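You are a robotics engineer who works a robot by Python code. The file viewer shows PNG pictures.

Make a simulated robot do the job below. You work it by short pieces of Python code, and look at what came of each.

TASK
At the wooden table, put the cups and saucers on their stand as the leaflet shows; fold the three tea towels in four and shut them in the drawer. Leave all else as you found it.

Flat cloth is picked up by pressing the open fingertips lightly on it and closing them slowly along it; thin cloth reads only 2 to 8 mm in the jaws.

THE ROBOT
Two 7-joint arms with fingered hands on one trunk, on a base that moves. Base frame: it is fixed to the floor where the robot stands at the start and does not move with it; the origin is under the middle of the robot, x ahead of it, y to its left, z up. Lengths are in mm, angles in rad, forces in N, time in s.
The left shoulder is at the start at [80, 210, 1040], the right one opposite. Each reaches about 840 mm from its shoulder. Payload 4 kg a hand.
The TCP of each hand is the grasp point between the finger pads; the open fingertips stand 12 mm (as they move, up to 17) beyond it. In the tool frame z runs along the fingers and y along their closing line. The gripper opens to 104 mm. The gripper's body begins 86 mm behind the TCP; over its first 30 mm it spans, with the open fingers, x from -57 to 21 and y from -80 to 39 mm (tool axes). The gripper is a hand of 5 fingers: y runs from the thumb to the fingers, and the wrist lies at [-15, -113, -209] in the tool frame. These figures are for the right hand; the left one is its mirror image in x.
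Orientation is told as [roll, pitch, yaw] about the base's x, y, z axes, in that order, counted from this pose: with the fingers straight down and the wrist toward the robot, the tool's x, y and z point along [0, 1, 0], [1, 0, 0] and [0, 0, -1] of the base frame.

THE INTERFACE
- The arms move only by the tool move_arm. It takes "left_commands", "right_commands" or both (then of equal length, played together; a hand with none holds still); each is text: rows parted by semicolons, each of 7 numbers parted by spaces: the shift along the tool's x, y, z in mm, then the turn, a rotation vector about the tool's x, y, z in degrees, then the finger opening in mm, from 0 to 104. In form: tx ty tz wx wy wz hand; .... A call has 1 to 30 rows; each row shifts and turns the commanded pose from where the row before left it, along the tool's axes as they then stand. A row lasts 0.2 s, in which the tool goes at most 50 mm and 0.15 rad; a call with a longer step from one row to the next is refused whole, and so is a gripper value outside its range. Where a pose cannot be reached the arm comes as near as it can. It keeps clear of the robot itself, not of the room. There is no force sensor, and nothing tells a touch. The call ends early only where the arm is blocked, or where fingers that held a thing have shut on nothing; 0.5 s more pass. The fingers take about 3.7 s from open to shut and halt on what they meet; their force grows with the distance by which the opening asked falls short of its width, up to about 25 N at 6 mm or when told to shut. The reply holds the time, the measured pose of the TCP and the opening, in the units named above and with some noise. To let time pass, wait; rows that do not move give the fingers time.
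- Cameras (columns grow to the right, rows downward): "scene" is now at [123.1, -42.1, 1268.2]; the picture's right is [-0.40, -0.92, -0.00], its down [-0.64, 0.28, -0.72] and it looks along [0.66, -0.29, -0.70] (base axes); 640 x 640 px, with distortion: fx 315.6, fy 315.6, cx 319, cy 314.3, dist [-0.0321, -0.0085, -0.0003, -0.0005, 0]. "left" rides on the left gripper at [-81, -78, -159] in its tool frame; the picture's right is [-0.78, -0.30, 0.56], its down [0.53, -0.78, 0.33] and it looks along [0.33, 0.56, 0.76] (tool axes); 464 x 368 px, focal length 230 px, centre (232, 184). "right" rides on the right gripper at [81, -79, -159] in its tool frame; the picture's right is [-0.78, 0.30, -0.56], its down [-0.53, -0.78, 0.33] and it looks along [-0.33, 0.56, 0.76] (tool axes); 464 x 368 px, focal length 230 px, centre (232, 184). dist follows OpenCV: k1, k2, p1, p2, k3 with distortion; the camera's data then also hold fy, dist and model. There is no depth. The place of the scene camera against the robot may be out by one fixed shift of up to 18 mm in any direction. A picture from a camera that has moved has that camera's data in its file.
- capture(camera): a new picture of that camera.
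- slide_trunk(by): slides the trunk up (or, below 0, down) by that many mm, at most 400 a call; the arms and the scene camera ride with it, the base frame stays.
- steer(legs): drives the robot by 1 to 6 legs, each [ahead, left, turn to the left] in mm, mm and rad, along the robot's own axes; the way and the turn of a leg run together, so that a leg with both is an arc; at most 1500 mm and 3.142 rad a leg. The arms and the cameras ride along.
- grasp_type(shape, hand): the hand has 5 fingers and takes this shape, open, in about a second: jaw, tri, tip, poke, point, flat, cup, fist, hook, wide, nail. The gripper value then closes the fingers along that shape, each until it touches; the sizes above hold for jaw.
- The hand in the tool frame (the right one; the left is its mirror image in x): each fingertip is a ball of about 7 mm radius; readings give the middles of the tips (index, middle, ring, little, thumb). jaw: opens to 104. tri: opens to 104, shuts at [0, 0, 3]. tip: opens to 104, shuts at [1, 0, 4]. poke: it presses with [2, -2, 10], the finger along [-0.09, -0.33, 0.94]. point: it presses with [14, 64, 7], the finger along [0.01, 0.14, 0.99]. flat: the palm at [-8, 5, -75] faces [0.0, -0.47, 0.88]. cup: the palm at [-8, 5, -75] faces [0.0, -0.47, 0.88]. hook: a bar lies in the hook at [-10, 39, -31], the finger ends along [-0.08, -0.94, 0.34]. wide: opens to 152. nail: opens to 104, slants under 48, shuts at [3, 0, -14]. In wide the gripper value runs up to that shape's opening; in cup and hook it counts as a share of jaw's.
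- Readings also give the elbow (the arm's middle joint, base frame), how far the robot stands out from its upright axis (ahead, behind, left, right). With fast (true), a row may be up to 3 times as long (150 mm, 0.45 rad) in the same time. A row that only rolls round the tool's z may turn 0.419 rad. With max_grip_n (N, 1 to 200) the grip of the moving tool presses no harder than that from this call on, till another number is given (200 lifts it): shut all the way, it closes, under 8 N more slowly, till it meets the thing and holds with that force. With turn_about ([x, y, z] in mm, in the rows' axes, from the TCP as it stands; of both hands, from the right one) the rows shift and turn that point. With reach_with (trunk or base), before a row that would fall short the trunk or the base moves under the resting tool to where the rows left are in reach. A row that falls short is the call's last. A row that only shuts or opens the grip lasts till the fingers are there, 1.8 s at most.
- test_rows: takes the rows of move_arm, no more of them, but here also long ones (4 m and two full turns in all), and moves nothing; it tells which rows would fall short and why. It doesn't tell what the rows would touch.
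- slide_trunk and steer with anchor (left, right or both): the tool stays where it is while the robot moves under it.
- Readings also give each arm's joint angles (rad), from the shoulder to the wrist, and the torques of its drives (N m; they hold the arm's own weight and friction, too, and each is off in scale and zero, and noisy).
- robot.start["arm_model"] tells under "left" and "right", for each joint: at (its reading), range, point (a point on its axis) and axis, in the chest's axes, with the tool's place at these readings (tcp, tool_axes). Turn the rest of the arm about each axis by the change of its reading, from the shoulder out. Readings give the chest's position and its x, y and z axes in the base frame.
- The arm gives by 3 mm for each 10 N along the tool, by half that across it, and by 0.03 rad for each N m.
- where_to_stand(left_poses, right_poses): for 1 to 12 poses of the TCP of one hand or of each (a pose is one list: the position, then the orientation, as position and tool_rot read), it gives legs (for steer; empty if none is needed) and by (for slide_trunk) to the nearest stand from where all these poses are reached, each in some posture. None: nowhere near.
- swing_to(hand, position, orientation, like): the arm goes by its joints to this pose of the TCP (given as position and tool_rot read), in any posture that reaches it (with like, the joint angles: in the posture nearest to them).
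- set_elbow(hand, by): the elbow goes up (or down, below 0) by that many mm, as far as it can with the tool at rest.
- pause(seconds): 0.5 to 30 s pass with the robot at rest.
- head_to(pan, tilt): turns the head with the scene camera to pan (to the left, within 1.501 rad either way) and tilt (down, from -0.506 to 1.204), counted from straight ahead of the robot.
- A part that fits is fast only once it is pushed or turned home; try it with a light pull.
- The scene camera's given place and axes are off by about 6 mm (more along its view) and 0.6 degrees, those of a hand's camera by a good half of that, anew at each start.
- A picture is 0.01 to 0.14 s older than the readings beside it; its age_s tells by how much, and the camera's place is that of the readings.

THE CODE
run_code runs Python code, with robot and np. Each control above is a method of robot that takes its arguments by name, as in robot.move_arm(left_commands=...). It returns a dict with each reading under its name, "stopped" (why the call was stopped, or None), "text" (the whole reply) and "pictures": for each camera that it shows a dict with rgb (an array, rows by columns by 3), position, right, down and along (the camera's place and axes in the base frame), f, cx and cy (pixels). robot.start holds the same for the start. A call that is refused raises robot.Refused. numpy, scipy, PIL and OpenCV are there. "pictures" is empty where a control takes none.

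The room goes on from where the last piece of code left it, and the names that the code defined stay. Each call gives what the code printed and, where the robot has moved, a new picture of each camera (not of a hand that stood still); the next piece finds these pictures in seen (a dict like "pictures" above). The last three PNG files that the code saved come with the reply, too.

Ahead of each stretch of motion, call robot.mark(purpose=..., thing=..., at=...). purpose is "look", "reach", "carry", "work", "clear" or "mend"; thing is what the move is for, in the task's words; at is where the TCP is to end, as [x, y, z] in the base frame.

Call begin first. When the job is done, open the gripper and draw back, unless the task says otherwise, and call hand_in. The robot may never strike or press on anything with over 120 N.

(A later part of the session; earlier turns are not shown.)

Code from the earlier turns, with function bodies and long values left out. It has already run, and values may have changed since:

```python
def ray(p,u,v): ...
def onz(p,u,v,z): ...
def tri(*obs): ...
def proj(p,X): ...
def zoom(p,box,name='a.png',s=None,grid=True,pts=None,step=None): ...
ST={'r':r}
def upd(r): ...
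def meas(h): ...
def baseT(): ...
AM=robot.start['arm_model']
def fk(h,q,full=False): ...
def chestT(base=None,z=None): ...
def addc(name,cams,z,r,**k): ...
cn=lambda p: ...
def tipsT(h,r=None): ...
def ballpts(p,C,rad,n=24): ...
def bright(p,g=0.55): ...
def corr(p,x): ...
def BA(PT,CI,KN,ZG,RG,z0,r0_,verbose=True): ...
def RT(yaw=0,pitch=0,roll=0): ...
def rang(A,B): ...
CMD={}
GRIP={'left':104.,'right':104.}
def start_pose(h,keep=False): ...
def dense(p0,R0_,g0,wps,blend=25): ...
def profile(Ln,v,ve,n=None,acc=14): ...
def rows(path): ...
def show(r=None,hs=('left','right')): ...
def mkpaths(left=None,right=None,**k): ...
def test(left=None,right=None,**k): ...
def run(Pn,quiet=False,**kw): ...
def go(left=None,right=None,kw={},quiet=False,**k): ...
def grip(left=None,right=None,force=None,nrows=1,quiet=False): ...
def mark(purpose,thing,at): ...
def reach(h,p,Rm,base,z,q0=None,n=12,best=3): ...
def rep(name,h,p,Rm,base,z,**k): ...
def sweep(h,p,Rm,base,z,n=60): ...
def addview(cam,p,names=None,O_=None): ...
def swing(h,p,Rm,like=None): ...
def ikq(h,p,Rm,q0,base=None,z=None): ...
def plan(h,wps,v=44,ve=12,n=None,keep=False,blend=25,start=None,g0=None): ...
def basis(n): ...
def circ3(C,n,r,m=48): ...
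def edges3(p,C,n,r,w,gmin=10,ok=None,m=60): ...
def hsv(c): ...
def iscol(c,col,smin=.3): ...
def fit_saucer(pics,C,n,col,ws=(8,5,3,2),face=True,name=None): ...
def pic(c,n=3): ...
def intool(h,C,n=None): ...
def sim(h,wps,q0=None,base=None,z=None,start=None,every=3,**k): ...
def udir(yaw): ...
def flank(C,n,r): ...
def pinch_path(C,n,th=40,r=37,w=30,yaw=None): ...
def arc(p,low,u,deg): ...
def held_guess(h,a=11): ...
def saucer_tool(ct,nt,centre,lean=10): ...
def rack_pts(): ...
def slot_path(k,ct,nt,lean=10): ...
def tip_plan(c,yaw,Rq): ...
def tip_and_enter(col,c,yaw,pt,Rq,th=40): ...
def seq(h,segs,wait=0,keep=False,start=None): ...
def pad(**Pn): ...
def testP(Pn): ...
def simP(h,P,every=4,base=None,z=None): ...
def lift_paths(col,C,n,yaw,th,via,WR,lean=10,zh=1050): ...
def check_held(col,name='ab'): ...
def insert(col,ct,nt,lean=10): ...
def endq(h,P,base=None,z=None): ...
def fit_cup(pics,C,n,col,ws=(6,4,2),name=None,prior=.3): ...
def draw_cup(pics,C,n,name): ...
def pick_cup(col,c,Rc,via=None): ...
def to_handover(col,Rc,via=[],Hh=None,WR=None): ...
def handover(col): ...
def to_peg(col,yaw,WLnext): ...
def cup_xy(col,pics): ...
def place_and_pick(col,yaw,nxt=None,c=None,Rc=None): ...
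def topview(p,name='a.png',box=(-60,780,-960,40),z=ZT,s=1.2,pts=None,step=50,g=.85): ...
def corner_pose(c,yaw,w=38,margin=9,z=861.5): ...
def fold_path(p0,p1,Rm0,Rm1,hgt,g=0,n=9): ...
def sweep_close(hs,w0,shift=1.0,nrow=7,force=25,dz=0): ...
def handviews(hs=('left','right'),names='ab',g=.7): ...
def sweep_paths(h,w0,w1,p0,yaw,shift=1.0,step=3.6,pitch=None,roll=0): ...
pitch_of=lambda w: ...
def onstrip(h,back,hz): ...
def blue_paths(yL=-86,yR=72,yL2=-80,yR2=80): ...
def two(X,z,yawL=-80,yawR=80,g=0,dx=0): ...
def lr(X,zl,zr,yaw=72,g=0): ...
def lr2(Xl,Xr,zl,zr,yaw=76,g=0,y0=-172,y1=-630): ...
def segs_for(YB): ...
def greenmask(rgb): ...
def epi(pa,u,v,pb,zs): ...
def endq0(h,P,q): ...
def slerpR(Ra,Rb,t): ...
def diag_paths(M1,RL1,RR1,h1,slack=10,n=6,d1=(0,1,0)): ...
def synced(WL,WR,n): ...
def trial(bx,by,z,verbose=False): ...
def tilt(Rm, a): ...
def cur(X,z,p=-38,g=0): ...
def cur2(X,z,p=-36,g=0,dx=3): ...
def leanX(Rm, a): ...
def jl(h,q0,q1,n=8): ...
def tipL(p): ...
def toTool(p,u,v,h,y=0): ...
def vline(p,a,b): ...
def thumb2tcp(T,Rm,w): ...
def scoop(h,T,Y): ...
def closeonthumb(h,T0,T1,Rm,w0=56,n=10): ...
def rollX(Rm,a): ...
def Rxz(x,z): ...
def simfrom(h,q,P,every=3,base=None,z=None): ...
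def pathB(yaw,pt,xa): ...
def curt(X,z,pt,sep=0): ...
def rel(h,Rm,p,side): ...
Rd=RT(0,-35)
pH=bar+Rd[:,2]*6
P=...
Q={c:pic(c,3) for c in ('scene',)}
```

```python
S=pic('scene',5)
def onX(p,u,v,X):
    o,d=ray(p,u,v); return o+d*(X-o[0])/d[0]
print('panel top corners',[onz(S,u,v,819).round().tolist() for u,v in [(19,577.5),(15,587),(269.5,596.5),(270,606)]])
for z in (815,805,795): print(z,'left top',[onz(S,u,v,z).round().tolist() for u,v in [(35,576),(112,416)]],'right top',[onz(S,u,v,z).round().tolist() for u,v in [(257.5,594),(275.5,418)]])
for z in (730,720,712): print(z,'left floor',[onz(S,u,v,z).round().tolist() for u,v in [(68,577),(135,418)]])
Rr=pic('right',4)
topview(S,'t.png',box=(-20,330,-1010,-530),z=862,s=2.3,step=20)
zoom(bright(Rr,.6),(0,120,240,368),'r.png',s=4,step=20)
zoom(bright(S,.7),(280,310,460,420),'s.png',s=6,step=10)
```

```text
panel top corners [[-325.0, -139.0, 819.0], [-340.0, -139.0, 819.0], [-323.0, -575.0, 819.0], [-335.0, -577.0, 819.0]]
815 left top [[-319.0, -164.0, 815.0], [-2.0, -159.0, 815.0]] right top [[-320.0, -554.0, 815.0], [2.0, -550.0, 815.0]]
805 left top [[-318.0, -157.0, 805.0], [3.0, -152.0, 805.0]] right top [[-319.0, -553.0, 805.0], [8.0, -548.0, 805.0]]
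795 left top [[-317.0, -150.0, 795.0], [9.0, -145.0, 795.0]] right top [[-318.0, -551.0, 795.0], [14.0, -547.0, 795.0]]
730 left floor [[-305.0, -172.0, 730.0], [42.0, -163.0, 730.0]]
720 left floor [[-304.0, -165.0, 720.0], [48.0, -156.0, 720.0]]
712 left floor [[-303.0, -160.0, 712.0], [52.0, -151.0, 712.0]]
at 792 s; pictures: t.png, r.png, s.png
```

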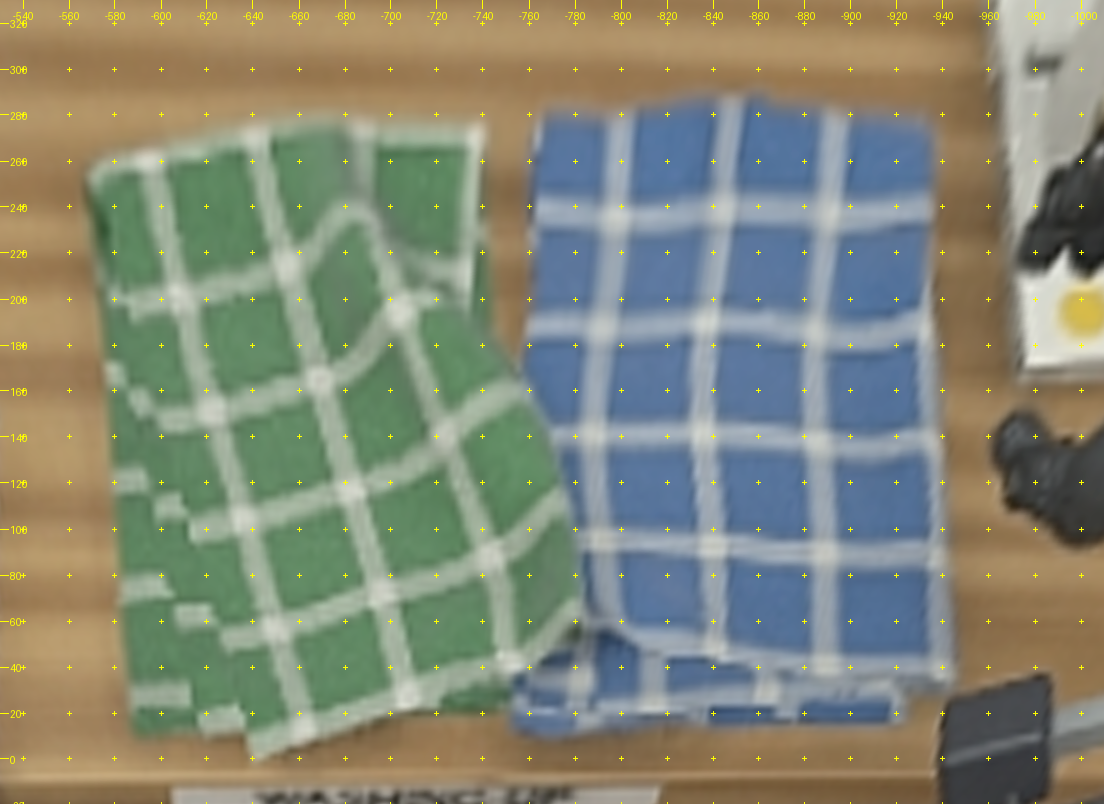

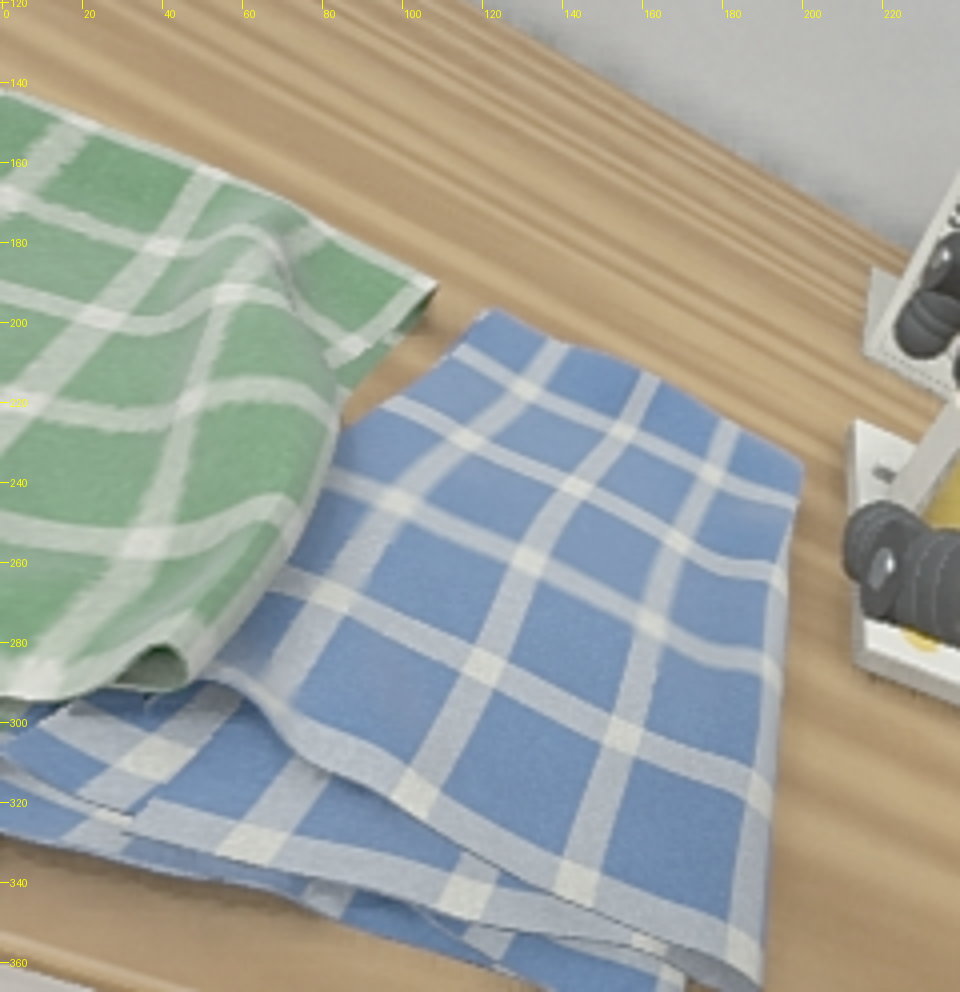

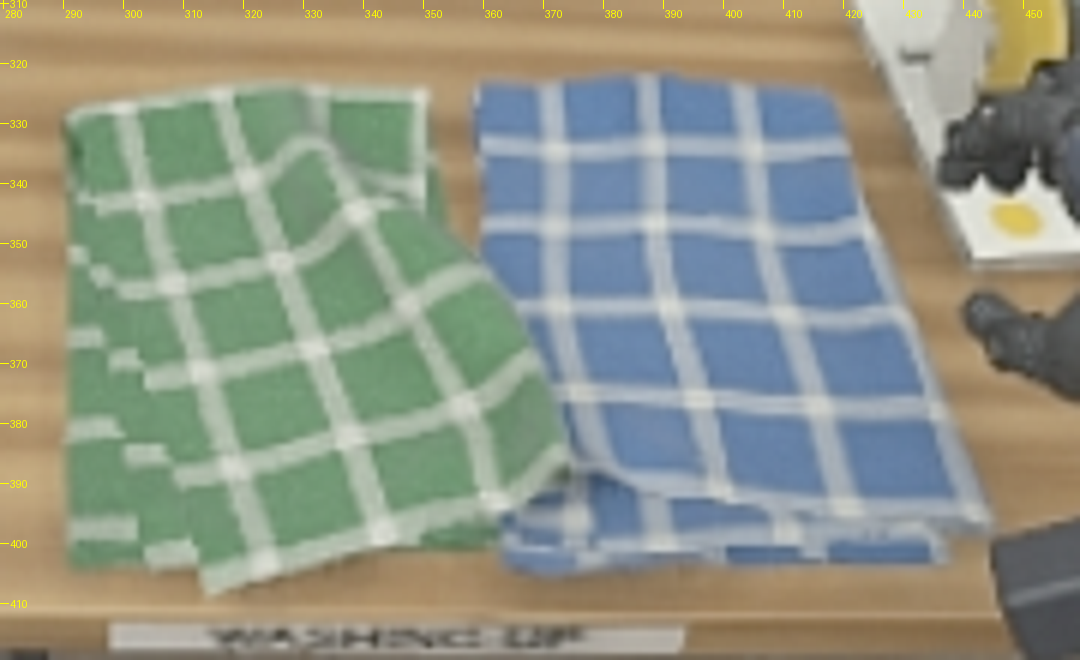

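```python
for nm_,a,b in [('g right corner',(108,191),(351,324.7)),('g stripe3 apex',(80,177),(332,324.5)),('g stripe2 apex',(53,163),(316,324.3)),('g stripe1 apex',(19,151),(300,326.5)),('g cross 2',(40,181),(321,339)),('g cross1',(1,169),(303.5,343)),('g bump',(59,192),(339,344.5)),('g right valley',(85,208),(349,341)),
               ('b left corner',(121,197),(359,323.5)),('b s1',(138,205),(371.5,323.5)),('b s2',(162,213),(387.5,322)),('b s3',(182,225),(403.5,324)),('b right corner',(200,236),(418,325)),('b c1',(130,217),(372,334.5)),('b c2',(155,227),(388.5,334)),('b c3',(178,238),(405,334.5))]:
    X,res=tri((Rr,*a),(S,*b)); print(nm_,X.round(),res)
```

```text
g right corner [ 265. -740.  870.] [0.4, 0.4]
g stripe3 apex [ 268. -686.  868.] [0.2, 0.2]
g stripe2 apex [ 264. -640.  872.] [0.1, 0.1]
g stripe1 apex [ 251. -595.  872.] [1.5, 1.5]
g cross 2 [ 218. -655.  860.] [0.1, 0.1]
g cross1 [ 205. -608.  858.] [1.0, 1.0]
g bump [ 176. -702.  885.] [1.4, 1.4]
g right valley [ 216. -732.  853.] [1.4, 1.4]
b left corner [ 274. -763.  866.] [1.0, 1.0]
b s1 [ 271. -798.  869.] [1.5, 1.5]
b s2 [ 273. -844.  875.] [0.6, 0.6]
b s3 [ 266. -889.  875.] [0.3, 0.3]
b right corner [ 268. -932.  869.] [0.3, 0.3]
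b c1 [ 239. -798.  858.] [0.3, 0.3]
b c2 [ 239. -844.  861.] [0.4, 0.4]
b c3 [ 236. -891.  863.] [0.8, 0.8]
at 792 s; pictures: none, as the robot has not moved
```

```python
def leanY(Rm,a): return tilt(Rm,a)
def tcp_for(h,Xc,Y,Rm,w,back=31,zt=859.2):
    """TCP such that the thumb stands 'back' mm before the fold and the lowest finger just clears the table"""
    s=1 if h=='right' else -1; d=w/2+7.4
    tips=np.array([[6*s,d,4],[-11*s,d,4.3],[-28*s,d+.5,.3],[-43*s,d+1,-12],[0,-d,2.6]])@Rm.T
    return np.array([Xc-back-tips[4,0],Y-tips[4,1],zt-tips[:4,2].min()]),tips
RLg=leanY(RT(2,-3),-20); RRg=leanY(RT(4,-3),20)
pLg,tl=tcp_for('left',252,-592,RLg,38); pRg,tr_=tcp_for('right',267,-707,RRg,38)
print(pLg.round(),(tl+pLg).round().tolist()); print(pRg.round(),(tr_+pRg).round().tolist())
p0,R0_=CMD['left']
pre=np.array([-45,0,185.])
PL=seq('left',[([(p0+[5,0,0],R0_,0)],dict(v=6,ve=4)),(5,36),([(p0+[5,0,0]-R0_[:,2]*45,R0_,36),((-385,-370,900),R0_,38),((-130,-470,990),RT(0,-28),38),((80,-545,1040),slerpR(RT(0,-20),RLg,.5),38),(pLg+pre,RLg,38)],dict(v=44,ve=10,blend=40))])
simP('left',PL,every=3)
PR=plan('right',[(pRg+pre,RRg,38)],n=14); simP('right',PR)
```

```text
[ 247. -590.  868.] [[274.0, -596.0, 867.0], [274.0, -580.0, 861.0], [274.0, -563.0, 859.0], [273.0, -545.0, 866.0], [221.0, -592.0, 864.0]]
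[ 262. -706.  868.] [[288.0, -697.0, 867.0], [290.0, -713.0, 861.0], [291.0, -730.0, 859.0], [293.0, -749.0, 866.0], [236.0, -707.0, 864.0]]
   l 2 [-376. -338.  741.] q [-0.85, -1.08, -0.09, 1.29, 0.95, 1.19, -0.22] el [-624. -246. 1136.] m 0.07 
   l 5 [-376. -338.  741.] q [-0.85, -1.08, -0.09, 1.29, 0.95, 1.19, -0.22] el [-624. -246. 1136.] m 0.07 
   l 8 [-397. -347.  813.] q [-1.43, -1.1, -0.55, 1.56, 1.58, 1.77, -0.48] el [-474. -178. 1139.] m 0.05 
   l 10 [-380. -369.  890.] q [-1.64, -1.12, -0.65, 1.89, 1.64, 1.98, -0.66] el [-413. -176. 1144.] m 0.03 ERR 13
   l 11 [-352. -383.  912.] q [-1.74, -1.12, -0.58, 2.03, 1.69, 1.98, -0.74] el [-387. -179. 1144.] m 0.03 ERR 23
   l 12 [-314. -398.  925.] q [-1.84, -1.12, -0.47, 2.15, 1.78, 1.98, -0.82] el [-363. -185. 1145.] m 0.03 ERR 24
   l 13 [-276. -413.  938.] q [-1.84, -1.12, -0.29, 2.25, 1.85, 1.88, -0.94] el [-366. -184. 1147.] m 0.03 ERR 33
   l 14 [-238. -428.  952.] q [-1.84, -1.12, -0.06, 2.34, 1.99, 1.74, -1.08] el [-371. -182. 1147.] m 0.03 ERR 40
   l 17 [-124. -472.  991.] q [-1.24, -0.77, 0.73, 2.39, 2.79, 0.96, -2.17] el [-528. -249. 1055.] m 0.07 
   l 18 [ -85. -486. 1001.] q [-1.69, -0.87, 0.99, 2.31, 2.83, 1.14, -1.93] el [-432. -214. 1075.] m 0.03 ERR 4
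   l 19 [ -46. -500. 1010.] q [-1.47, 0.11, 1.27, 2.2, 2.83, 1.2, -2.97] el [-458. -480.  961.] m 0.03 ERR 5
   l 20 [  -7. -514. 1019.] q [-0.71, 0.27, 0.52, 2.05, 2.83, 1.31, -2.97] el [-399. -501.  967.] m 0.03 ERR 4
   l 21 [  33. -528. 1029.] q [-0.58, 0.45, 0.41, 1.89, 2.83, 1.37, -2.97] el [-349. -520.  983.] m 0.03 ERR 3
   l 22 [  72. -542. 1037.] q [-0.53, 0.63, 0.4, 1.7, 2.83, 1.39, -2.97] el [-306. -538. 1006.] m 0.03 ERR 3
   l 23 [ 112. -557. 1043.] q [-0.5, 0.79, 0.44, 1.49, 2.83, 1.37, -2.97] el [-269. -553. 1036.] m 0.03 ERR 3
   l 24 [ 148. -570. 1047.] q [-0.47, 0.93, 0.48, 1.27, 2.83, 1.33, -2.97] el [-240. -562. 1067.] m 0.03 ERR 4
   l 25 [ 175. -580. 1050.] q [-0.43, 1.04, 0.52, 1.09, 2.83, 1.28, -2.97] el [-218. -564. 1094.] m 0.03 ERR 5
   l 26 [ 193. -587. 1052.] q [-0.4, 1.12, 0.54, 0.95, 2.83, 1.24, -2.97] el [-204. -562. 1114.] m 0.03 ERR 6
   l 27 [ 202. -590. 1053.] q [-0.39, 1.16, 0.56, 0.87, 2.83, 1.22, -2.97] el [-196. -560. 1125.] m 0.03 ERR 6
   r 3 [  77. -845. 1037.] q [-0.36, 0.38, 0.58, 1.83, 0.28, -1.06, -0.29] el [-352. -827.  976.] m 0.74 
   r 7 [ 144. -779. 1045.] q [-0.36, 0.75, 0.51, 1.46, 0.05, -1.23, -0.15] el [-262. -793. 1030.] m 0.78 
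   r 11 [ 204. -719. 1051.] q [-0.31, 1.1, 0.47, 0.91, -0.06, -1.22, -0.03] el [-194. -782. 1109.] m 0.79 
   r 13 [ 217. -706. 1053.] q [-0.28, 1.19, 0.46, 0.75, -0.08, -1.19, -0.0] el [-181. -784. 1132.] m 0.72
at 792 s; pictures: none, as the robot has not moved
```

```python
def tryL(W,show_=False):
    P=seq('left',[([(p0+[5,0,0],R0_,0)],dict(v=6,ve=4)),(5,36),([(p0+[5,0,0]-R0_[:,2]*40,R0_,36)]+W,dict(v=44,ve=10,blend=30))])
    if show_: simP('left',P,every=2)
    return endq('left',P),P
import itertools
best=[]
for Y1,pt1,yaw1,Y2,pt2,X3,Y3,pt3 in itertools.product((-300,-340),(-10,-22),(0,15),(-340,-420),(-25,-45),(-110,),(-440,-480),(-40,-55)):
    W=[((-385,Y1,850),RT(yaw1,pt1),38),((-270,Y2,862),RT(yaw1,pt2),38),((X3,Y3,895),RT(0,pt3),38),((20,-510,950),RT(0,-35),38),(pLg+pre,RLg,38)]
    e,P=tryL(W); best.append((e[2],-e[1],e[3],(Y1,pt1,yaw1,Y2,pt2,X3,Y3,pt3),e[0]))
best.sort(key=lambda b:(b[0]>1,b[1]))
for b in best[:8]: print(b)
```

```text
(np.float64(257.8), np.float64(-0.03), np.float64(1.21), (-300, -10, 0, -340, -25, -110, -440, -40), [-1.84, -1.12, 1.28, 1.71, 2.83, 0.49, -1.3])
(np.float64(257.8), np.float64(-0.03), np.float64(0.61), (-300, -10, 0, -340, -25, -110, -440, -55), [-1.84, -1.12, 1.28, 1.71, 2.83, 0.49, -1.3])
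(np.float64(257.8), np.float64(-0.03), np.float64(0.79), (-300, -10, 0, -340, -25, -110, -480, -40), [-1.84, -1.12, 1.28, 1.71, 2.83, 0.49, -1.3])
(np.float64(257.8), np.float64(-0.03), np.float64(0.55), (-300, -10, 0, -340, -25, -110, -480, -55), [-1.84, -1.12, 1.28, 1.71, 2.83, 0.49, -1.3])
(np.float64(257.8), np.float64(-0.03), np.float64(0.56), (-300, -10, 0, -340, -45, -110, -440, -40), [-1.84, -1.12, 1.28, 1.71, 2.83, 0.49, -1.3])
(np.float64(257.8), np.float64(-0.03), np.float64(0.63), (-300, -10, 0, -340, -45, -110, -440, -55), [-1.84, -1.12, 1.28, 1.71, 2.83, 0.49, -1.3])
(np.float64(257.8), np.float64(-0.03), np.float64(0.6), (-300, -10, 0, -340, -45, -110, -480, -40), [-1.84, -1.12, 1.28, 1.71, 2.83, 0.49, -1.3])
(np.float64(257.8), np.float64(-0.03), np.float64(0.67), (-300, -10, 0, -340, -45, -110, -480, -55), [-1.84, -1.12, 1.28, 1.71, 2.83, 0.49, -1.3])
at 792 s; pictures: none, as the robot has not moved
```

```python
res=[]
for X,Y,z,pt,yaw,rl in itertools.product((-380,-300,-220),(-330,-260,-200),(975,),(-15,-35),(0,-20),(0,)):
    W=[((-392,(Y-338)/2,855),RT(yaw/2,(pt-35)/2),38),((X,Y,z),RT(yaw,pt),38)]
    e,P=tryL(W); res.append((e[2]>1,-e[1],(X,Y,z,pt,yaw),e[0],e[2]))
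res.sort(key=lambda b:(b[0],b[1]))
for b in res[:10]: print(b)
qT,e1,e2,el=ikq('left',pLg+pre,RLg,np.array([0.1,1.1,0.1,0.9,0,-1.2,0])); print(qT.round(2),el.round())
```

```text
(np.True_, np.float64(-0.03), (-380, -330, 975, -15, 0), [-1.84, -1.12, -0.88, 2.33, 1.7, 1.98, -0.74], np.float64(126.5))
(np.True_, np.float64(-0.03), (-380, -330, 975, -15, -20), [-1.84, -1.12, -0.99, 2.22, 1.51, 1.98, -0.87], np.float64(135.4))
(np.True_, np.float64(-0.03), (-380, -330, 975, -35, 0), [-1.65, -1.12, -0.76, 2.07, 1.47, 1.98, -0.76], np.float64(115.6))
(np.True_, np.float64(-0.03), (-380, -330, 975, -35, -20), [-1.84, -1.12, -0.86, 1.95, 1.37, 1.98, -0.72], np.float64(127.2))
(np.True_, np.float64(-0.03), (-380, -260, 975, -15, 0), [-1.84, -1.12, -0.97, 2.16, 1.74, 1.98, -0.45], np.float64(180.9))
(np.True_, np.float64(-0.03), (-380, -260, 975, -15, -20), [-1.84, -1.12, -1.04, 2.01, 1.55, 1.98, -0.56], np.float64(187.3))
(np.True_, np.float64(-0.03), (-380, -260, 975, -35, 0), [-1.74, -1.12, -0.81, 1.93, 1.59, 1.98, -0.47], np.float64(170.6))
(np.True_, np.float64(-0.03), (-380, -260, 975, -35, -20), [-1.84, -1.12, -0.9, 1.77, 1.44, 1.98, -0.47], np.float64(174.6))
(np.True_, np.float64(-0.03), (-380, -200, 975, -15, 0), [-1.84, -1.12, -1.04, 1.95, 1.84, 1.98, -0.14], np.float64(209.2))
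(np.True_, np.float64(-0.03), (-380, -200, 975, -15, -20), [-1.84, -1.12, -1.09, 1.78, 1.65, 1.98, -0.26], np.float64(213.0))
[-0.2  1.1  0.1  0.9  0.1 -1.2  0.2] [-191. -497. 1101.]
at 792 s; pictures: none, as the robot has not moved
```

```python
res=[]
for Y,z,pt,yaw in itertools.product((-338,-370,-400),(852,),(-15,-25,-35),(0,20,35)):
    W=[((-392,(Y-338)/2,z-12),RT(yaw*.7,pt),36),((-335,Y,z+3),RT(yaw,pt),36),((-170,Y,890),RT(yaw/2,-30),36),((-90,-350,990),RT(0,-35),38)]
    e,P=tryL(W); res.append((e[2]>1,-e[1],(Y,z,pt,yaw),e[0],e[2]))
res.sort(key=lambda b:(b[0],b[1],b[4]))
for b in res[:8]: print(b)
```

```text
(np.False_, np.float64(-0.03), (-370, 852, -15, 35), [-1.15, -1.12, 0.95, 2.17, 2.78, 0.4, -1.85], np.float64(0.2))
(np.False_, np.float64(-0.03), (-370, 852, -35, 35), [-1.15, -1.12, 0.94, 2.17, 2.77, 0.4, -1.84], np.float64(0.2))
(np.False_, np.float64(-0.03), (-400, 852, -15, 35), [-1.15, -1.12, 0.95, 2.17, 2.78, 0.4, -1.84], np.float64(0.2))
(np.False_, np.float64(-0.03), (-400, 852, -25, 20), [-1.15, -1.12, 0.95, 2.17, 2.77, 0.4, -1.84], np.float64(0.2))
(np.False_, np.float64(-0.03), (-400, 852, -25, 35), [-1.14, -1.1, 0.95, 2.17, 2.81, 0.39, -1.89], np.float64(0.2))
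(np.False_, np.float64(-0.03), (-400, 852, -35, 35), [-1.14, -1.11, 0.95, 2.17, 2.8, 0.39, -1.88], np.float64(0.2))
(np.False_, np.float64(-0.03), (-370, 852, -25, 35), [-1.15, -1.12, 0.95, 2.17, 2.78, 0.4, -1.85], np.float64(0.3))
(np.False_, np.float64(-0.03), (-400, 852, -35, 20), [-1.15, -1.12, 0.94, 2.17, 2.77, 0.4, -1.84], np.float64(0.3))
at 792 s; pictures: none, as the robot has not moved
```

```python
import time
print(baseT(), chestT(), meas('left')[0], meas('right')[0], GRIP, CMD.keys())
```

```text
[-518.3 -664.2    0. ] (array([-518.3, -664.2, 1260.1]), array([[ 1., -0.,  0.],
       [ 0.,  1.,  0.],
       [ 0.,  0.,  1.]])) [-377.9 -338.6  741.2] [  28.4 -892.9 1032.2] {'left': 0, 'right': 30} dict_keys(['left'])
at 792 s; pictures: none, as the robot has not moved
```

```python
s=pic('scene',4)
from PIL import Image
Image.fromarray(s['rgb']).resize((1280,1280),Image.LANCZOS).save('s.png')
```

```text
at 792 s; pictures: s.png
```

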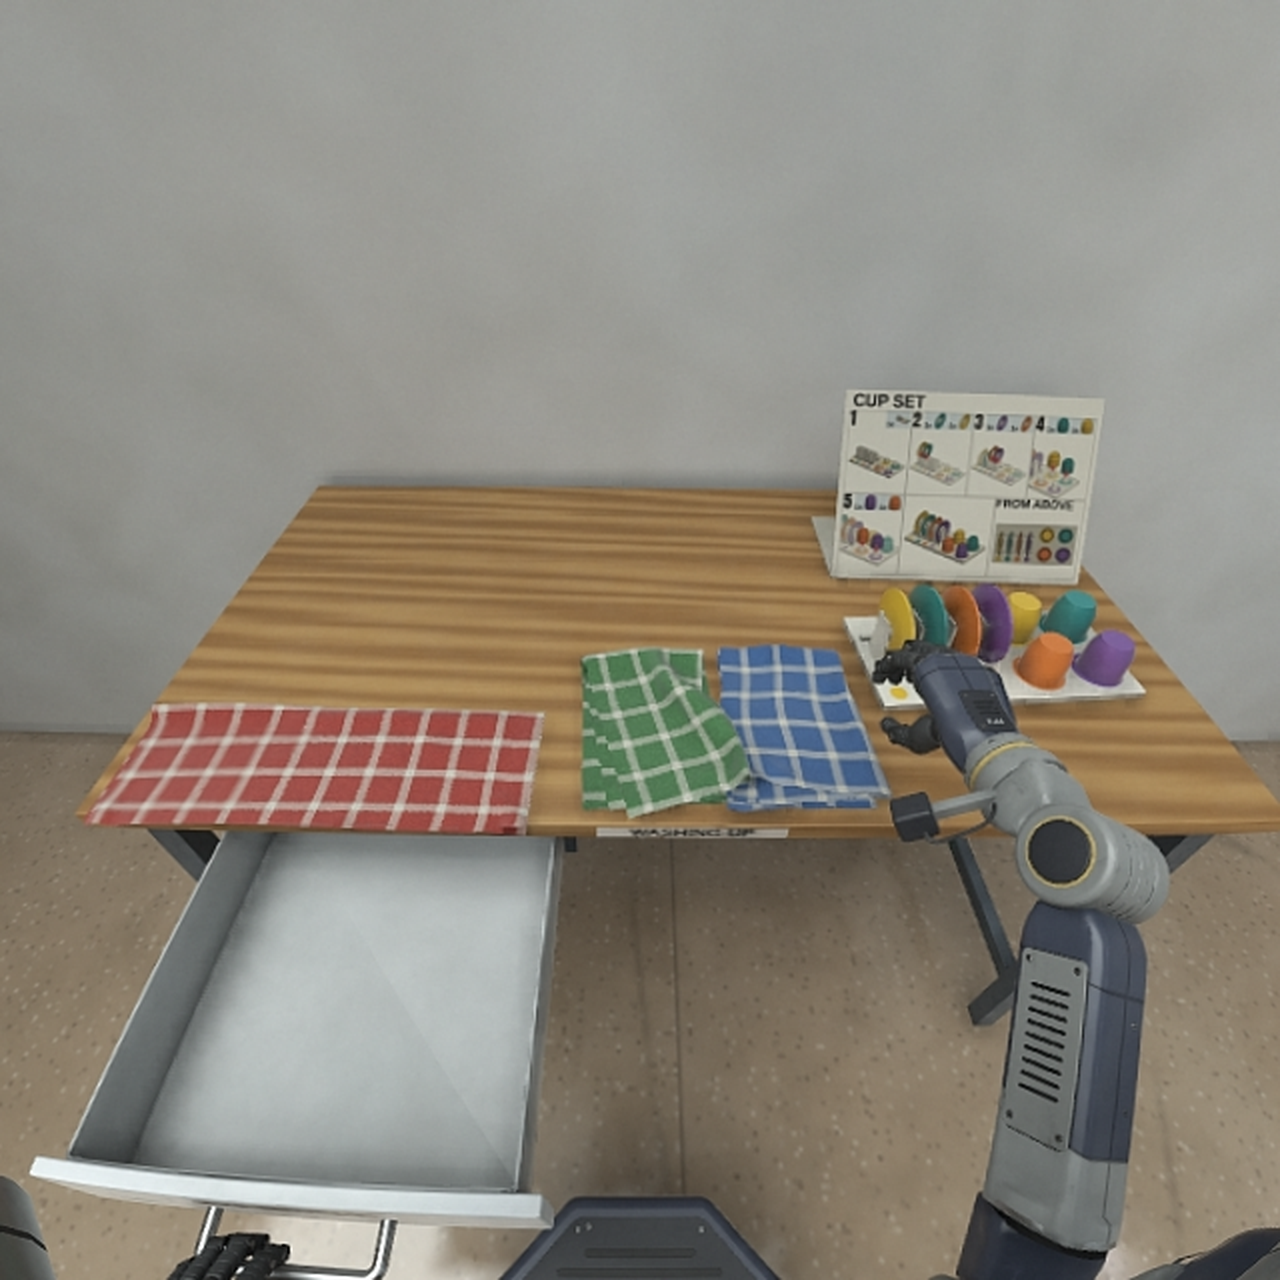

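```python
topview(s,'a.png',box=(-60,340,-1020,20),s=1.5)
p0,R0_=CMD['left']
W=[((-392,-369,840),RT(24,-25),36),((-335,-400,855),RT(35,-25),36),((-170,-400,890),RT(17,-30),36),((-90,-350,990),RT(0,-35),38)]
e,P=tryL(W,True); print(e); testP({'left':P})
print(pLg,pRg,pre)
print(ST['r']['left_joint angles'],AM['left']['range'])
```

```text
l 1 [-376. -338.  741.] q [-0.85, -1.08, -0.09, 1.29, 0.95, 1.19, -0.22] el [-624. -246. 1136.] m 0.07 
   l 3 [-376. -338.  741.] q [-0.85, -1.08, -0.09, 1.29, 0.95, 1.19, -0.22] el [-624. -246. 1136.] m 0.07 
   l 5 [-376. -338.  741.] q [-0.85, -1.08, -0.09, 1.29, 0.95, 1.19, -0.22] el [-624. -246. 1136.] m 0.07 
   l 7 [-394. -340.  771.] q [-1.13, -1.12, -0.34, 1.41, 1.33, 1.46, -0.38] el [-559. -199. 1146.] m 0.03 
   l 9 [-395. -355.  811.] q [-1.3, -1.11, -0.49, 1.71, 1.7, 1.68, -0.56] el [-510. -183. 1142.] m 0.04 
   l 11 [-374. -378.  844.] q [-1.26, -1.07, -0.44, 1.98, 1.88, 1.76, -0.77] el [-520. -191. 1131.] m 0.08 
   l 13 [-297. -400.  863.] q [-1.27, -0.95, -0.17, 2.1, 2.01, 1.7, -1.03] el [-517. -207. 1102.] m 0.20 
   l 15 [-213. -400.  881.] q [-1.41, -1.01, 0.16, 2.14, 2.13, 1.45, -1.15] el [-490. -192. 1116.] m 0.14 
   l 17 [-146. -385.  920.] q [-1.26, -1.08, 0.48, 2.18, 2.23, 0.96, -1.36] el [-536. -195. 1133.] m 0.07 
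   l 19 [-107. -361.  969.] q [-1.12, -1.09, 0.8, 2.19, 2.55, 0.52, -1.68] el [-576. -213. 1134.] m 0.06 
   l 21 [ -90. -350.  990.] q [-1.14, -1.11, 0.95, 2.17, 2.79, 0.39, -1.87] el [-574. -211. 1137.] m 0.04 
([-1.14, -1.11, 0.95, 2.17, 2.79, 0.39, -1.87], np.float64(0.03), np.float64(0.2), np.float64(0.38), 1102)
22 rows: every row is in reach
[ 247.2 -590.2  867.6] [ 262.2 -706.1  867.6] [-45.   0. 185.]
[-0.84, -1.086, -0.101, 1.278, 0.941, 1.206, -0.225] [[-1.8675, 1.8675], [-1.15192, 2.16421], [-2.56563, 2.56563], [0.03491, 2.56563], [-2.86234, 2.86234], [-2.00713, 2.00713], [-3.00197, 3.00197]]
at 792 s; pictures: scene, a.png
```

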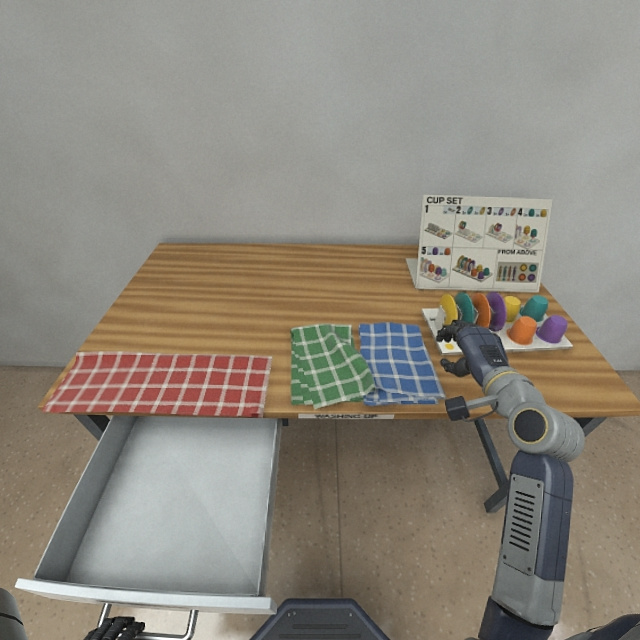

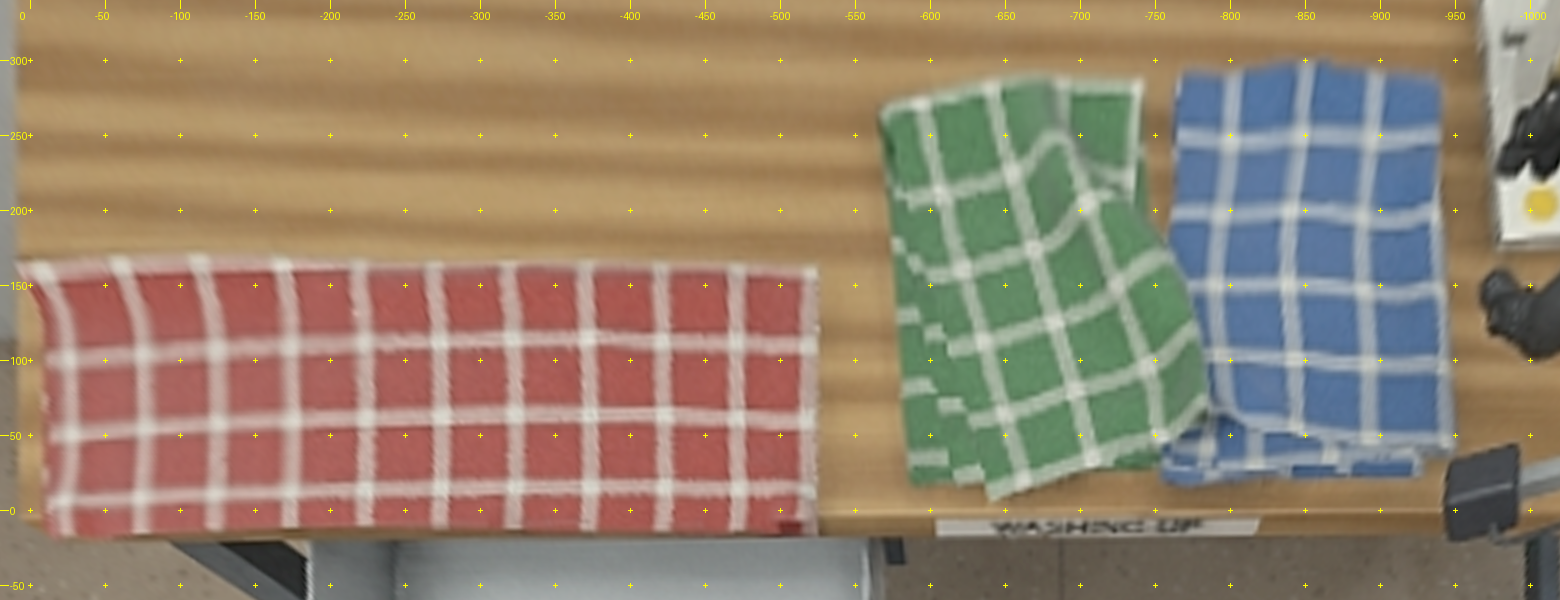

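```python
def jpath(h,qa,qb,z=None,n=10):
    c,Rc=chestT(None,z)
    for t in np.linspace(0,1,n+1):
        q=np.array(qa)*(1-t)+np.array(qb)*t; o=fk(h,q,True)
        p=c+Rc@o[0]; Rm=Rc@o[1]; print('  %.1f'%t,p.round(),'z',Rm[:,2].round(2),'el',(c+Rc@o[2][3]).round(),'wr',(c+Rc@o[2][5]).round())
qg,e1,e2,el=ikq('left',pLg+pre,RLg,np.array([-0.2,1.1,0.1,0.9,0.1,-1.2,0.2])); print(qg.round(2),e1,e2,el)
print('A'); jpath('left',[-1.14,-1.11,0.95,2.17,2.79,0.39,-1.87],qg)
print('B'); jpath('left',[-1.13,-1.12,-0.34,1.41,1.33,1.46,-0.38],qg)
```

```text
[-0.2  1.1  0.1  0.9  0.1 -1.2  0.2] 0.007677009834965374 1.1181015578961676e-05 [-191.2 -495.5 1100.6]
A
  0.0 [ -90. -349.  991.] z [ 0.6  0.  -0.8] el [-574. -211. 1136.] wr [-303. -335. 1096.]
  0.1 [ -74. -377.  965.] z [ 0.6 -0.1 -0.8] el [-579. -252. 1081.] wr [-295. -345. 1049.]
  0.2 [ -57. -425.  941.] z [ 0.7 -0.3 -0.7] el [-571. -301. 1034.] wr [-279. -369. 1007.]
  0.3 [ -37. -489.  925.] z [ 0.6 -0.4 -0.6] el [-549. -352.  997.] wr [-253. -403.  977.]
  0.4 [ -12. -559.  920.] z [ 0.6 -0.6 -0.6] el [-513. -402.  972.] wr [-215. -442.  963.]
  0.5 [  16. -627.  925.] z [ 0.5 -0.7 -0.6] el [-466. -447.  960.] wr [-167. -480.  967.]
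  0.6 [  48. -680.  938.] z [ 0.3 -0.8 -0.6] el [-410. -482.  963.] wr [-112. -511.  990.]
  0.7 [  83. -709.  956.] z [ 0.2 -0.7 -0.6] el [-350. -505.  979.] wr [ -55. -530. 1031.]
  0.8 [ 123. -706.  977.] z [ 0.1 -0.7 -0.8] el [-291. -514. 1008.] wr [  -2. -536. 1089.]
  0.9 [ 165. -666. 1007.] z [ 0.1 -0.5 -0.8] el [-236. -511. 1049.] wr [  43. -529. 1159.]
  1.0 [ 202. -590. 1053.] z [ 0.1 -0.3 -0.9] el [-191. -496. 1101.] wr [  76. -509. 1238.]
B
  0.0 [-392. -341.  771.] z [ 0.6  0.  -0.8] el [-558. -198. 1145.] wr [-604. -330.  879.]
  0.1 [-363. -462.  723.] z [ 0.5 -0.2 -0.8] el [-566. -238. 1088.] wr [-564. -405.  838.]
  0.2 [-319. -575.  704.] z [ 0.4 -0.4 -0.8] el [-560. -286. 1038.] wr [-507. -478.  814.]
  0.3 [-260. -671.  706.] z [ 0.4 -0.6 -0.8] el [-541. -338. 1000.] wr [-433. -542.  808.]
  0.4 [-189. -742.  724.] z [ 0.3 -0.6 -0.7] el [-507. -389.  973.] wr [-348. -593.  821.]
  0.5 [-110. -785.  753.] z [ 0.2 -0.6 -0.7] el [-462. -434.  960.] wr [-257. -626.  853.]
  0.6 [ -26. -798.  793.] z [ 0.2 -0.6 -0.8] el [-408. -471.  962.] wr [-165. -639.  903.]
  0.7 [  55. -781.  843.] z [ 0.2 -0.6 -0.8] el [-349. -497.  978.] wr [ -80. -632.  970.]
  0.8 [ 126. -737.  903.] z [ 0.1 -0.5 -0.9] el [-290. -509. 1007.] wr [  -8. -605. 1050.]
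  0.9 [ 177. -670.  974.] z [ 0.1 -0.4 -0.9] el [-236. -508. 1049.] wr [  45. -562. 1140.]
  1.0 [ 202. -590. 1053.] z [ 0.1 -0.3 -0.9] el [-191. -496. 1101.] wr [  76. -509. 1238.]
at 792 s; pictures: none, as the robot has not moved
```

```python
W=[((-392,-369,843),RT(24,-25),36),((-335,-400,860),RT(35,-25),36),((-170,-400,895),RT(17,-30),36),((-85,-355,995),RT(0,-35),38)]
e,P=tryL(W); print(e)
if testP({'left':P}):
    mark('clear','drawer handle',W[-1][0])
    r=run({'left':P},max_grip_n=25)
```

```text
([-1.18, -1.11, 0.97, 2.18, 2.82, 0.43, -1.88], np.float64(0.03), np.float64(0.2), np.float64(0.39), 1103)
22 rows: every row is in reach
t 798.3 stopped: None base [-518.443, -664.252, 0.011] chest z 1259.7
  left [ -88.5 -347.9  996.1] rpy [ -0.2 -35.    0.7] w 37.2 jaw elbow [-567. -202. 1152.] q [-1.16, -1.17, 0.94, 2.2, 2.73, 0.42, -1.75] err [-3.5  7.1  1.1] 0.6
at 798 s; pictures: scene, left
```

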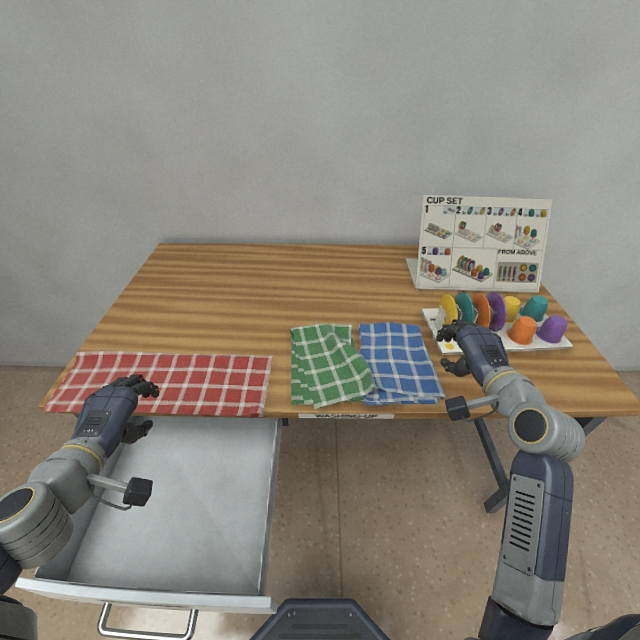

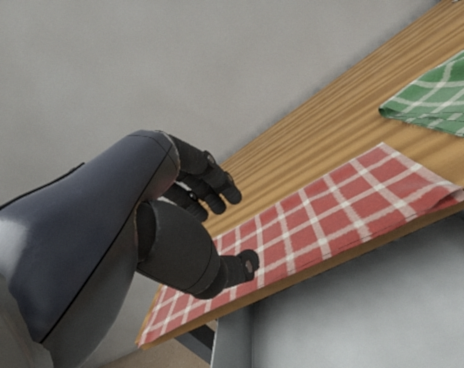

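```python
pLg,tl=tcp_for('left',253,-599,RLg,38); pRg,tr_=tcp_for('right',267,-711,RRg,38)
print(pLg,(pLg+tl).round(1)); print(pRg,(pRg+tr_).round(1))
pre=np.array([-45,0,185.])
mark('reach','green tea towel',pLg)
CMD['left']=meas('left')
try:
    r=swing('left',pLg+pre+[0,12,0],RLg,like=[-0.2,1.1,0.1,0.9,0.1,-1.2,0.2])
except robot.Refused as e: print('refused',e)
```

```text
[ 248.2 -597.2  867.6] [[ 274.9 -603.3  867.3]
 [ 274.6 -587.4  861.2]
 [ 274.6 -570.   859.2]
 [ 274.2 -551.8  865.6]
 [ 222.  -599.   863.8]]
[ 262.2 -710.1  867.6] [[ 288.1 -701.2  867.3]
 [ 289.6 -717.   861.2]
 [ 291.4 -734.3  859.2]
 [ 292.8 -752.5  865.6]
 [ 236.  -711.   863.8]]
t 803.3 stopped: None base [-518.469, -664.155, 0.011] chest z 1260.1
  left [ 203.3 -585.7 1052.3] rpy [-20.   -3.    1.8] w 37.2 jaw elbow [-190. -495. 1096.] q [-0.18, 1.06, 0.14, 0.95, 0.11, -1.26, 0.2] err [ 0.2 -0.5 -0.3] 0.2
at 803 s; pictures: scene, left
```

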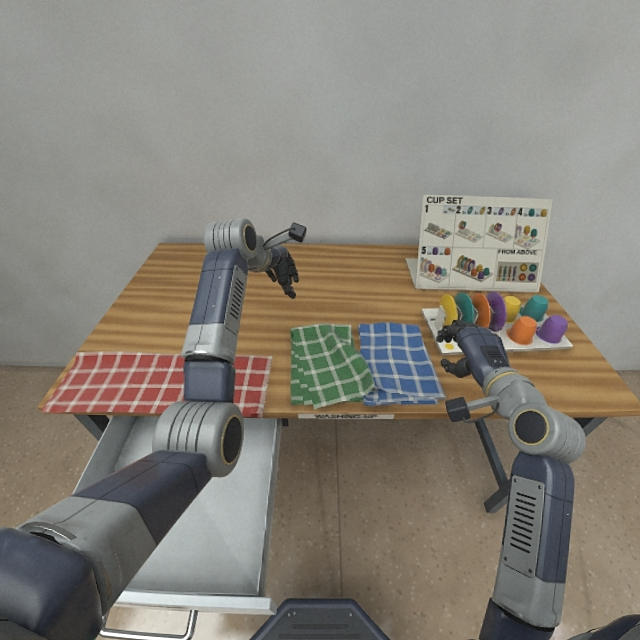

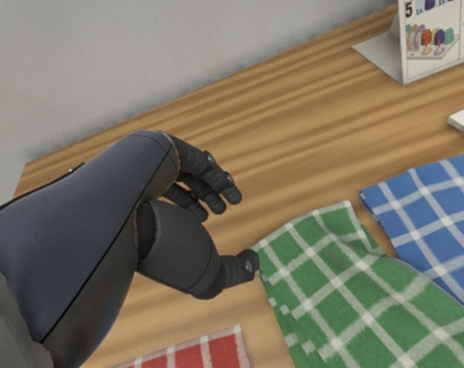

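```python
def RR(h,pitch,lean,yaw=0): return tilt(RT(yaw,pitch),-lean if h=='left' else lean)
def simW(h,q,p0,R0_,W,base,z,every=3,v=40):
    P=plan(h,W,start=(np.array(p0,float),R0_),g0=0,v=v); return simfrom(h,np.array(q,float),P,every=every,base=base,z=z)
b0=baseT()
Q={}
for h,pg,Rg,q in (('left',pLg,RLg,ST['r']['left_joint angles']),('right',pRg,RRg,None)):
    if q is None:
        q=simW(h,ST['r']['right_joint angles'],*meas('right'),[(pg+pre,Rg,38)],b0,1260,every=99)
    print(h,'down'); q=simW(h,q,pg+pre-[0,0,110],Rg,[(pg,Rg,0)],b0,1150,every=99)
    print(h,'lift'); q=simW(h,q,pg+[0,0,110],Rg,[(pg+[-90,0,190],RR(h,-12,20),0),((20,pg[1],1115),RR(h,-20,20),0)],b0,1260,every=3)
    Q[h]=q
for bx,z in ((-900,1150),):
  for h,Y,lean in (('left',-229,5),('right',-341,37)):
    b=np.array([bx,-285,0]); print(h,'lay',bx,z)
    simW(h,Q[h],(bx+538,Y,1115-1260+z),RR(h,-20,20),[((-250,Y,975),RR(h,-15,(20+lean)/2),0),((-140,Y,850),RR(h,-5,lean),0)],b,z,every=2)
```

```text
left down
   l 4 [ 248. -597.  868.] q [-0.16, 1.18, 0.14, 0.45, 0.12, -0.89, 0.14] el [-176. -493. 1018.] m 0.41 
left lift
   l 2 [ 194. -597. 1025.] q [-0.2, 0.94, 0.14, 1.03, 0.12, -1.13, 0.17] el [-217. -498. 1067.] m 0.87 
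   l 5 [ 106. -597. 1079.] q [-0.25, 0.72, 0.13, 1.58, 0.11, -1.35, 0.21] el [-265. -498. 1022.] m 0.66 
   l 8 [  30. -597. 1111.] q [-0.3, 0.58, 0.11, 1.93, 0.08, -1.49, 0.26] el [-300. -496.  999.] m 0.52 
   l 9 [  20. -597. 1115.] q [-0.3, 0.57, 0.1, 1.98, 0.07, -1.51, 0.27] el [-304. -496.  997.] m 0.50 
   r 8 [ 217. -710. 1053.] q [-0.28, 1.19, 0.47, 0.76, -0.08, -1.19, -0.01] el [-180. -785. 1132.] m 0.72 
right down
   r 4 [ 262. -710.  868.] q [-0.14, 1.33, 0.47, 0.16, -0.07, -0.78, -0.06] el [-155. -819. 1063.] m 0.12 
right lift
   r 2 [ 206. -710. 1028.] q [-0.35, 1.02, 0.49, 0.96, -0.06, -1.11, -0.01] el [-211. -776. 1088.] m 0.90 
   r 5 [ 111. -710. 1081.] q [-0.52, 0.78, 0.49, 1.57, -0.06, -1.34, 0.06] el [-271. -763. 1035.] m 0.67 
   r 8 [  30. -710. 1111.] q [-0.63, 0.63, 0.48, 1.94, -0.07, -1.48, 0.11] el [-312. -767. 1009.] m 0.53 
   r 9 [  20. -710. 1115.] q [-0.64, 0.62, 0.48, 1.98, -0.08, -1.5, 0.12] el [-316. -768. 1006.] m 0.51 
left lay -900 1150
   l 1 [-325. -229.  995.] q [-0.3, 0.65, 0.09, 1.82, 0.02, -1.46, 0.27] el [-665. -124.  899.] m 0.55 
   l 3 [-255. -229.  974.] q [-0.28, 0.8, 0.07, 1.48, -0.04, -1.35, 0.24] el [-628. -130.  927.] m 0.66 
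   l 5 [-204. -229.  923.] q [-0.26, 0.9, 0.06, 1.14, -0.07, -1.19, 0.23] el [-607. -131.  948.] m 0.81 
   l 7 [-160. -229.  873.] q [-0.24, 1.04, 0.05, 0.75, -0.1, -1.02, 0.25] el [-581. -133.  980.] m 0.71 
   l 9 [-140. -229.  850.] q [-0.23, 1.15, 0.04, 0.48, -0.13, -0.9, 0.27] el [-563. -134. 1009.] m 0.44 
right lay -900 1150
   r 1 [-325. -341.  995.] q [-0.57, 0.68, 0.52, 1.82, 0.01, -1.44, 0.07] el [-679. -390.  907.] m 0.57 
   r 3 [-255. -341.  974.] q [-0.46, 0.81, 0.55, 1.49, 0.11, -1.31, -0.0] el [-641. -392.  933.] m 0.70 
   r 5 [-204. -341.  923.] q [-0.37, 0.89, 0.59, 1.15, 0.17, -1.16, -0.07] el [-617. -402.  950.] m 0.85 
   r 7 [-160. -341.  873.] q [-0.25, 1.01, 0.61, 0.74, 0.22, -0.98, -0.17] el [-586. -421.  979.] m 0.70 
   r 9 [-140. -341.  850.] q [-0.16, 1.11, 0.62, 0.45, 0.24, -0.86, -0.23] el [-565. -440. 1004.] m 0.42
at 803 s; pictures: none, as the robot has not moved
```

```python
pre2=np.array([-35,0,185.])
Pn=mkpaths(left=[(pLg+pre2,RLg,38)],right=[(pRg+pre2,RRg,38)],v=44,ve=12)
if testP(Pn):
    mark('reach','green tea towel',pRg)
    r=run(Pn)
    if not r['stopped']:
        r=upd(robot.slide_trunk(by=-135)); CMD.clear(); show(r)
```

```text
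9 rows: every row is in reach
t 805.8 stopped: None base [-518.469, -664.155, 0.011] chest z 1260.1
  left [ 212.8 -597.5 1052.8] rpy [-20.   -2.9   2.3] w 37.2 jaw elbow [-186. -500. 1105.] q [-0.19, 1.09, 0.13, 0.89, 0.09, -1.23, 0.23] err [-0.4 -0.3  0.2] 0.3
  right [ 227.3 -709.4 1053.6] rpy [20.  -3.1  4.2] w 38.2 jaw elbow [-175. -789. 1133.] q [-0.26, 1.2, 0.43, 0.74, -0.05, -1.19, -0.0] err [0.1 0.6 1. ] 0.2
t 808.0 stopped: None base [-518.469, -664.155, 0.011] chest z 1124.2
  left [ 213.1 -597.2  919.2] rpy [-20.   -3.    2.3] w 37.2 jaw elbow [-184. -498.  970.] q [-0.18, 1.1, 0.11, 0.88, 0.1, -1.23, 0.24] err  
  right [ 227.2 -709.   919. ] rpy [20.  -3.2  4.2] w 38.2 jaw elbow [-174. -786.  999.] q [-0.27, 1.2, 0.45, 0.74, -0.07, -1.19, -0.01] err
at 808 s; pictures: scene, right, left
```

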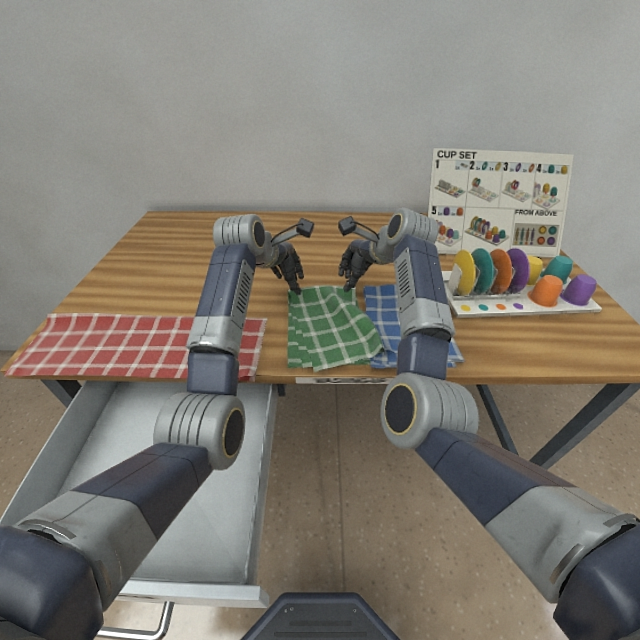

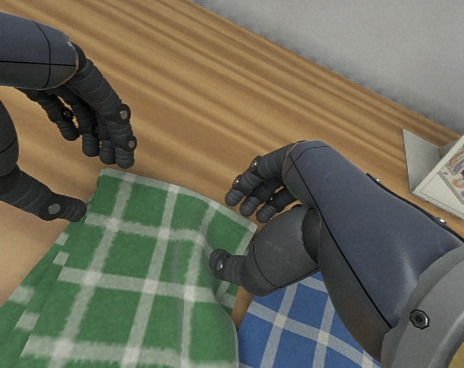

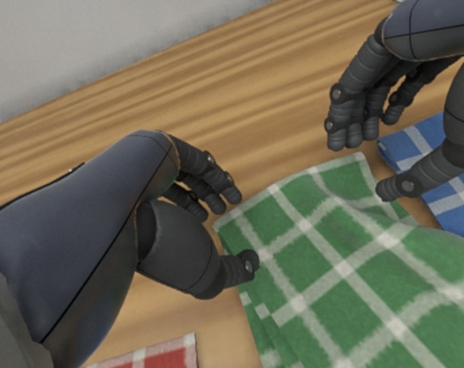

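```python
L1=pic('left',4); R1=pic('right',4)
tipsG=np.vstack([pLg+tl,pRg+tr_])
zoom(bright(L1,.8),(180,110,440,330),'a.png',s=4,pts=proj(L1,tipsG))
zoom(bright(R1,.8),(50,130,310,350),'b.png',s=4,pts=proj(R1,tipsG))
```

```text
at 808 s; pictures: a.png, b.png
```

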